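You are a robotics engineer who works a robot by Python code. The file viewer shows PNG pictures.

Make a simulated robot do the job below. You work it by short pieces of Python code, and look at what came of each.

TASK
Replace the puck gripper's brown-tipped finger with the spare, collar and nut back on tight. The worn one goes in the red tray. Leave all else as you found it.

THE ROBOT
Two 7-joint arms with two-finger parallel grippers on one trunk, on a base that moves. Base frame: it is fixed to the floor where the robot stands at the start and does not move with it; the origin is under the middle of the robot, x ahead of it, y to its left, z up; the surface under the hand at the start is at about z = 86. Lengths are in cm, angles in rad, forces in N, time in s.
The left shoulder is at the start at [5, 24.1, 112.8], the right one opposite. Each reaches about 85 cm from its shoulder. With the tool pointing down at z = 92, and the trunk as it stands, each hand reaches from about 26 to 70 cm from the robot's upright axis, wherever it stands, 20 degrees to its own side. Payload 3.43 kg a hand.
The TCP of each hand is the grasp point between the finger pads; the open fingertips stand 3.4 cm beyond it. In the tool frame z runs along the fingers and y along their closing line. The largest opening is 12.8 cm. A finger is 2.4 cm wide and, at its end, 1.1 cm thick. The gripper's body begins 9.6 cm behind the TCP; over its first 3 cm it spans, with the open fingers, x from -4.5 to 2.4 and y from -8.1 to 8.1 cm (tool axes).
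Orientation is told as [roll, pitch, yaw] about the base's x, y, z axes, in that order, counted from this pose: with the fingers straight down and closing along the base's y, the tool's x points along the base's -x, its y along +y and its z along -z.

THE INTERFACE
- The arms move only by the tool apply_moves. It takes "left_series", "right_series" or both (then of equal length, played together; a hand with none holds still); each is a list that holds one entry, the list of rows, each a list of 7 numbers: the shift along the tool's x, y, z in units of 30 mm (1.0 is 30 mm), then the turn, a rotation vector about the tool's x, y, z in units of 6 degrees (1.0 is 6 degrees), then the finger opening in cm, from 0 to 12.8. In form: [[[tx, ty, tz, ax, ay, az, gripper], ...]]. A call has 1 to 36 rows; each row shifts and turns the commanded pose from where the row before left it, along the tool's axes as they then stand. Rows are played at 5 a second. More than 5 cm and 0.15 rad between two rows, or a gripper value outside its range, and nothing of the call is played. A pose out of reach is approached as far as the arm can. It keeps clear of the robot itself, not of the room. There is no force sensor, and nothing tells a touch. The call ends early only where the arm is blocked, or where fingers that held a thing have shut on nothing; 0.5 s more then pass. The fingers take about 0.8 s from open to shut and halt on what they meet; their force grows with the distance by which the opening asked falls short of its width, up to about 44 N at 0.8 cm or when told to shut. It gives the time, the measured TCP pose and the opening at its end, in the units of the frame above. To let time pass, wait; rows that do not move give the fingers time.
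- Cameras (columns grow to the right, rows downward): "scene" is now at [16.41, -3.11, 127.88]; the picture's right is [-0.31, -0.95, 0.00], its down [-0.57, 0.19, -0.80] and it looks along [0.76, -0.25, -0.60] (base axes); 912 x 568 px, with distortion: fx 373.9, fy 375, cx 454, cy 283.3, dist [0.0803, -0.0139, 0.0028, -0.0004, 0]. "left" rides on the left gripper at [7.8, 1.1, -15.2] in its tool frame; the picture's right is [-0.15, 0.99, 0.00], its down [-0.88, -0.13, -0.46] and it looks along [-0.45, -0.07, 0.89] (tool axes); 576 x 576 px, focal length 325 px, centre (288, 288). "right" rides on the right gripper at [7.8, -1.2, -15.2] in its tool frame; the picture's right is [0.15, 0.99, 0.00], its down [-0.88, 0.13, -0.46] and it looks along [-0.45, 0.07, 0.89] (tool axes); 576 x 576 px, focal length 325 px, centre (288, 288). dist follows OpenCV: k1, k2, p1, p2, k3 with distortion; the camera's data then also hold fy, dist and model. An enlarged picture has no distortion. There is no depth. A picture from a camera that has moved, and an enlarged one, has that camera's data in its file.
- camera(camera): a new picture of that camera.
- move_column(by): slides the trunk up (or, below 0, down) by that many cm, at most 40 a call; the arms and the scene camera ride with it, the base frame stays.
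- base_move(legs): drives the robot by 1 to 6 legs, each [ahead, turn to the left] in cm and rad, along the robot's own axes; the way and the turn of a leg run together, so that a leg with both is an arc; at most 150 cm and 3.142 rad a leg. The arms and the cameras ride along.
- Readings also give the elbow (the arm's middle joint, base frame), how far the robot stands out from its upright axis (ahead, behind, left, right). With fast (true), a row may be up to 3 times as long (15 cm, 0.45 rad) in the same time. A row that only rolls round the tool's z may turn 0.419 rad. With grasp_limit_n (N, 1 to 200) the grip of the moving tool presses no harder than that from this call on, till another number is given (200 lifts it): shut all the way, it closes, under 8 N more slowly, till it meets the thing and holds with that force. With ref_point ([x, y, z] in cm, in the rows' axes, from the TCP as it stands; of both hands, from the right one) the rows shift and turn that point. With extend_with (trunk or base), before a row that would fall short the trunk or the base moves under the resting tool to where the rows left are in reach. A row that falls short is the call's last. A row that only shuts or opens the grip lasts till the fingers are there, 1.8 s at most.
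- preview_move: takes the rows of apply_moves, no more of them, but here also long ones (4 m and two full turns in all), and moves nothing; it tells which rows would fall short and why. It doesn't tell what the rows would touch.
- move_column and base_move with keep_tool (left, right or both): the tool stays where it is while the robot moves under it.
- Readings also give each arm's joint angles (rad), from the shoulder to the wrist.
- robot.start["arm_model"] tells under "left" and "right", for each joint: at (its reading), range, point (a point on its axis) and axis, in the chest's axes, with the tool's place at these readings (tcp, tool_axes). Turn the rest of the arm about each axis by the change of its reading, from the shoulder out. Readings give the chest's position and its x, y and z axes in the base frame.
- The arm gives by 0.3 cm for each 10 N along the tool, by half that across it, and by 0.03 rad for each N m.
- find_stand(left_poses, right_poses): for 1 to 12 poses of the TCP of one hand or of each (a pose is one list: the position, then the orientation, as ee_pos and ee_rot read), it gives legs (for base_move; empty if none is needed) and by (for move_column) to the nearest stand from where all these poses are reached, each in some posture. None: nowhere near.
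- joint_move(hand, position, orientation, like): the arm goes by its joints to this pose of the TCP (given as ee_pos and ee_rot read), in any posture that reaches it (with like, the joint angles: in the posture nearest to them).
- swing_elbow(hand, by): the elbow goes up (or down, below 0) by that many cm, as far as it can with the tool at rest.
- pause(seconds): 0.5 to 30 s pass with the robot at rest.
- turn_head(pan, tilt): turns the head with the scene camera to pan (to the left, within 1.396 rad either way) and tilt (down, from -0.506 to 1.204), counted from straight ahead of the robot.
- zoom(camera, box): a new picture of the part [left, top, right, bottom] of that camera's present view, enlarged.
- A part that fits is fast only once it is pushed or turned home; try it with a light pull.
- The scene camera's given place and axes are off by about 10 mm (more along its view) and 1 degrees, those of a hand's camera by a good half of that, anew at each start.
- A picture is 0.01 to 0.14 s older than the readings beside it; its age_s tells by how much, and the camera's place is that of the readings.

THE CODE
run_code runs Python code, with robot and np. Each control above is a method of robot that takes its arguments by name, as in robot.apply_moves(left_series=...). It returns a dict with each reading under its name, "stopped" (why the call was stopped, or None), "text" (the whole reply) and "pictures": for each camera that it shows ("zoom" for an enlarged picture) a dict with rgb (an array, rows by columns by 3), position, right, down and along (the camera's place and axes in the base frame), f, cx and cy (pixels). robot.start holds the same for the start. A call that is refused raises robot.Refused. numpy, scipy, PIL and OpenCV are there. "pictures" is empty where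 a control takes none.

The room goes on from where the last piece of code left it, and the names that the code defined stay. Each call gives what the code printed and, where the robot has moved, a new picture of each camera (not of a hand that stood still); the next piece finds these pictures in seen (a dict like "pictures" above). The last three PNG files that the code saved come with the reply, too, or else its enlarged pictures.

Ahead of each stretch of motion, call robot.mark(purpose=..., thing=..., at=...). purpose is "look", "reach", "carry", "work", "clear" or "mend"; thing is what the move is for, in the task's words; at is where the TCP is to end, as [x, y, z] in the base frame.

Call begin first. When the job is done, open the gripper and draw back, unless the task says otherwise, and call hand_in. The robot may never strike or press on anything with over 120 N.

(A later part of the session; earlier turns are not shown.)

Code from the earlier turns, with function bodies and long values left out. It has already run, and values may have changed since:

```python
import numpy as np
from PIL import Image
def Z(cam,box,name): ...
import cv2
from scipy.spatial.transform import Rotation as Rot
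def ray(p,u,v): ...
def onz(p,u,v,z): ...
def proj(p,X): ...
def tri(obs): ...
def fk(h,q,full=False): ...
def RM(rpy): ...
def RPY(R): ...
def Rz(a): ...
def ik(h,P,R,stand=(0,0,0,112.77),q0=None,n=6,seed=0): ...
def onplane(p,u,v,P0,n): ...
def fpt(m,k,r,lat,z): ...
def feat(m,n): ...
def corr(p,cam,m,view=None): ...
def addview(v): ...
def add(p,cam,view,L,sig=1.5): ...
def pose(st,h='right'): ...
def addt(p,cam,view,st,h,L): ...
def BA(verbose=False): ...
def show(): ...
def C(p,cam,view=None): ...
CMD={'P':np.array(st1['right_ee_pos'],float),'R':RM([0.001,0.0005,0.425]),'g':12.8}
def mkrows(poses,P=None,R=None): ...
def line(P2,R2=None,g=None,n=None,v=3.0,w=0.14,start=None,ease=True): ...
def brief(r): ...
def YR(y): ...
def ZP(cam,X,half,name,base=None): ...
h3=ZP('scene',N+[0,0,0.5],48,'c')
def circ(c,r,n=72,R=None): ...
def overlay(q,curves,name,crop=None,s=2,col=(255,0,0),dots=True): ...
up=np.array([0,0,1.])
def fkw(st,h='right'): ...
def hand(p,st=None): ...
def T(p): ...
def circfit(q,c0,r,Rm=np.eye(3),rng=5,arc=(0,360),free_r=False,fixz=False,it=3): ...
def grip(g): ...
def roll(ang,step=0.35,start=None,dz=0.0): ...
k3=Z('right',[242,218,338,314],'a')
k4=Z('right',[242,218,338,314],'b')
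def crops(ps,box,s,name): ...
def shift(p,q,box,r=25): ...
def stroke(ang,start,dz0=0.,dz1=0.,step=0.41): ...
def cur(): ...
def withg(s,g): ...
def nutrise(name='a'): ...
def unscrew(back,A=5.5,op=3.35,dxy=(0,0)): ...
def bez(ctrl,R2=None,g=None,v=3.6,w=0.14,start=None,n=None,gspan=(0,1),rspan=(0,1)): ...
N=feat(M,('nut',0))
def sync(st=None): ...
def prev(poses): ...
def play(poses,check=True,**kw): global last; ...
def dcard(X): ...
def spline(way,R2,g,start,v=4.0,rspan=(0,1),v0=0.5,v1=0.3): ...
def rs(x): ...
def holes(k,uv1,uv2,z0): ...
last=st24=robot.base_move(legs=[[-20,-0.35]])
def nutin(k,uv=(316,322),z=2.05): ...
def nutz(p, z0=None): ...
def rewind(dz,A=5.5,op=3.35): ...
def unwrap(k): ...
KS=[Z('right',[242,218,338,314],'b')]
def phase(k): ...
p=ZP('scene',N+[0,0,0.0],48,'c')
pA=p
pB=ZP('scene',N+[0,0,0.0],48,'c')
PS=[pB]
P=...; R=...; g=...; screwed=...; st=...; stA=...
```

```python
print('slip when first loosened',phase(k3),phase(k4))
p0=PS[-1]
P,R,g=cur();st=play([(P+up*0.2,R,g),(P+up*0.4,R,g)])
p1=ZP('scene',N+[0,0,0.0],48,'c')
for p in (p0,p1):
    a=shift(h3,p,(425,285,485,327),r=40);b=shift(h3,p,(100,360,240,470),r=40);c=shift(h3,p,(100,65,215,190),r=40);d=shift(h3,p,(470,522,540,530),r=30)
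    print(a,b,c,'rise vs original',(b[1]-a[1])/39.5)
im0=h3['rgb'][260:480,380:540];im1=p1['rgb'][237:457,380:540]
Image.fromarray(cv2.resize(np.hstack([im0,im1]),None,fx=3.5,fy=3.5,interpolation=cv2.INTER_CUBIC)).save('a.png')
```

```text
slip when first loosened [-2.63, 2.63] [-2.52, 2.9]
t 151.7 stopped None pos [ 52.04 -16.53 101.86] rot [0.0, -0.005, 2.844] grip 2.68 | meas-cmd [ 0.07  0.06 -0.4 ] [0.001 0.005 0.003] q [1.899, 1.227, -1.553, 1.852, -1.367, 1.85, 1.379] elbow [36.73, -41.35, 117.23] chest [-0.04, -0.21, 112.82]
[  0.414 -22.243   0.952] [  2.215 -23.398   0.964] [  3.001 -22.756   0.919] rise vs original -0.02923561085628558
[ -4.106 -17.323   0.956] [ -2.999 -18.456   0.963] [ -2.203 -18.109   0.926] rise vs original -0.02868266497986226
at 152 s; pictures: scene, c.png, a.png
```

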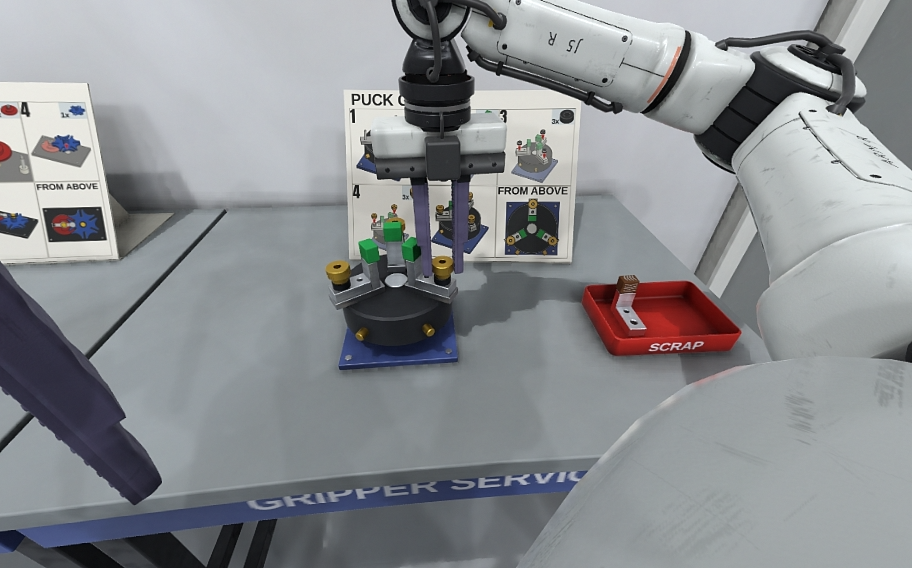

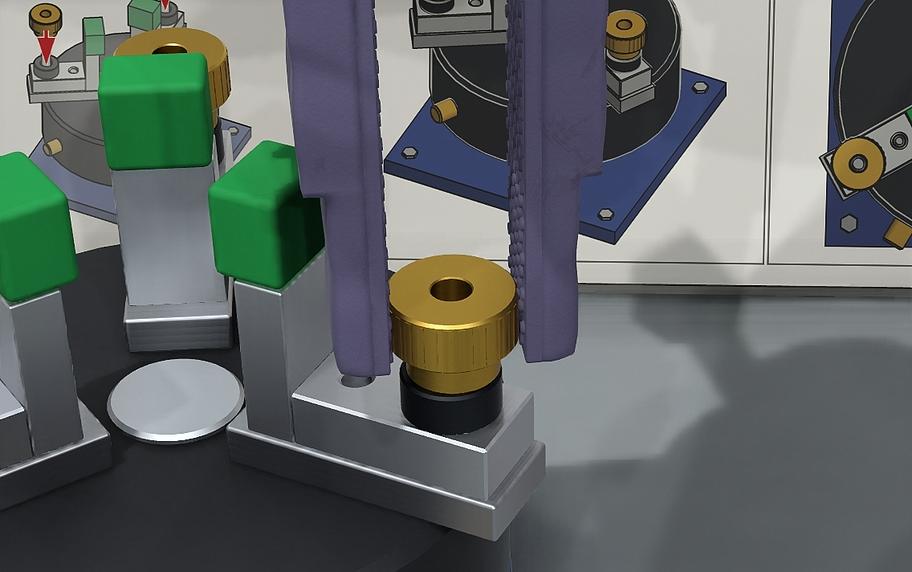

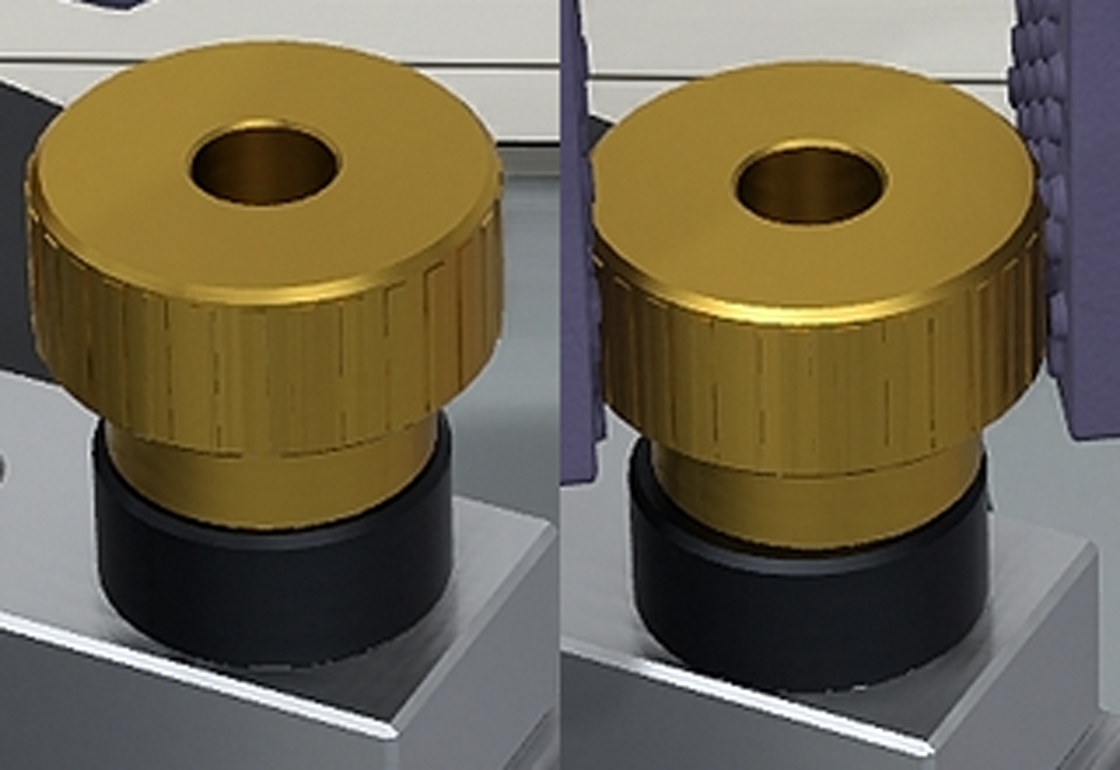

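```python
P,R,g=cur();P=P-up*0.4
END=np.array([41.,-10.,107.])
ps=[(P,R,0.),(P,R,3.35)]+[(P+up*d,R,3.35) for d in (0.6,1.8)]
tail=spline([P+up*3.6+[-0.8,0.1,0],[47.5,-14.6,106.6],END],R,3.35,ps[-1],v=3.0,v0=1.6,v1=0.6)
n=len(tail);tail=[(a,b,3.35 if i<2 else min(8,3.35+1.6*(i-1))) for i,(a,b,_) in enumerate(tail)]
ps+=tail
for x in ps: print(x[0],x[2])
if prev(ps):
    robot.mark(purpose='clear',thing='nut',at=END.tolist())
    st=play(ps)
    e1=Z('scene',[320,215,472,310],'a');e2=Z('scene',[470,240,770,400],'b')
```

```text
[ 51.97 -16.59 101.86] 0.0
[ 51.97 -16.59 101.86] 3.35
[ 51.97 -16.59 102.46] 3.35
[ 51.97 -16.59 103.66] 3.35
[ 51.43  -16.531 105.138] 3.35
[ 49.282 -15.643 106.277] 3.35
[ 46.755 -14.152 106.678] 4.95
[ 44.284 -12.53  106.885] 6.550000000000001
[ 42.536 -11.242 106.973] 8
[ 41.455 -10.379 106.998] 8
[ 41. -10. 107.] 8
every row is in reach
t 154.5 stopped None pos [ 40.79 -10.13 107.  ] rot [-0.001, 0.0, 2.836] grip 7.93 | meas-cmd [-0.21 -0.13  0.  ] [ 0.001 -0.    -0.005] q [2.073, 1.091, -1.503, 2.117, -1.087, 1.873, 1.843] elbow [37.97, -38.62, 120.74] chest [-0.13, -0.24, 112.9]
at 155 s; pictures: scene, right, a.png, b.png
```

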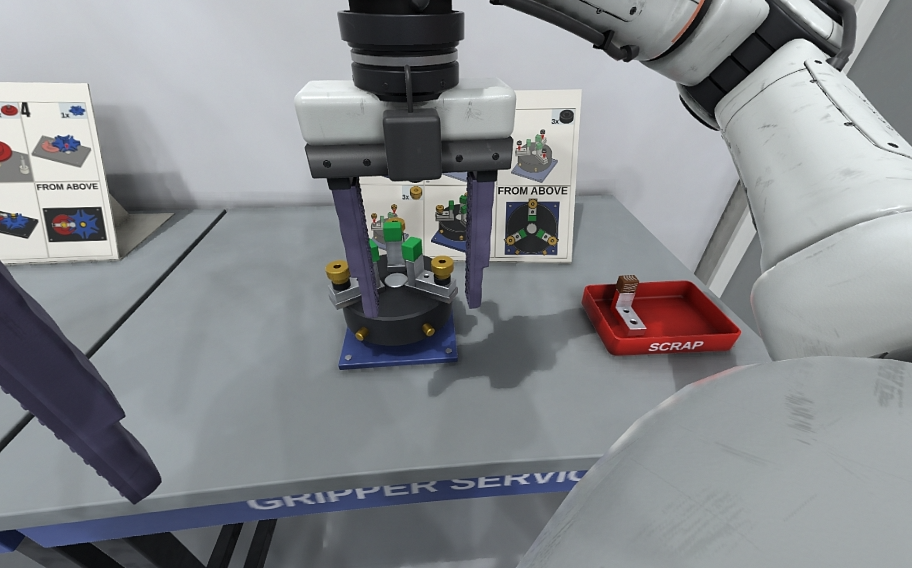

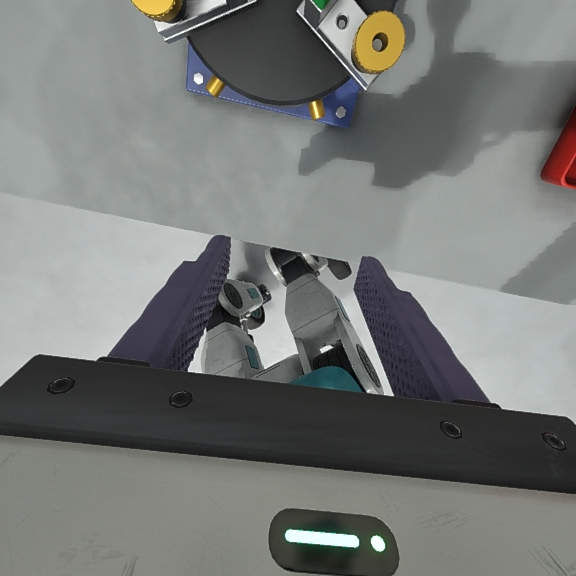

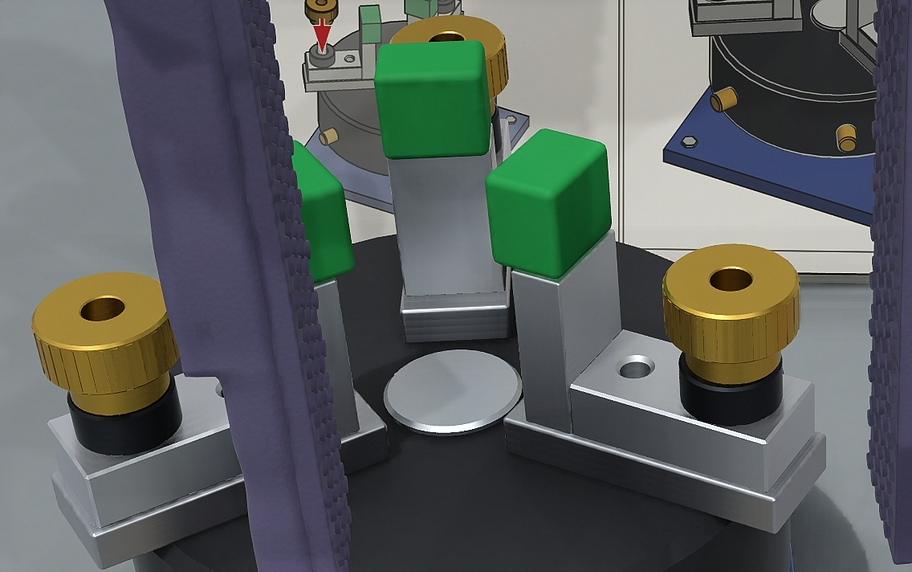

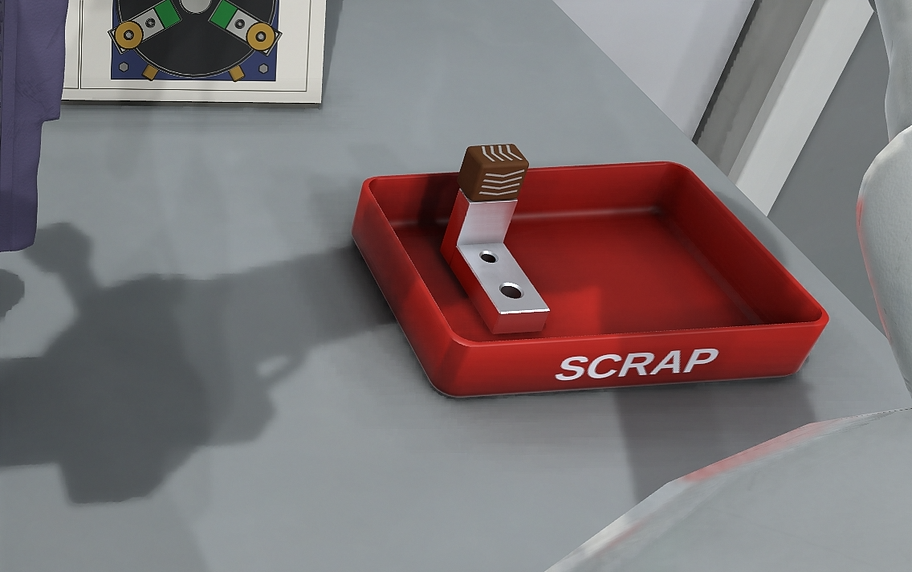

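Request:
hand_in()

```text
Handed in.
```

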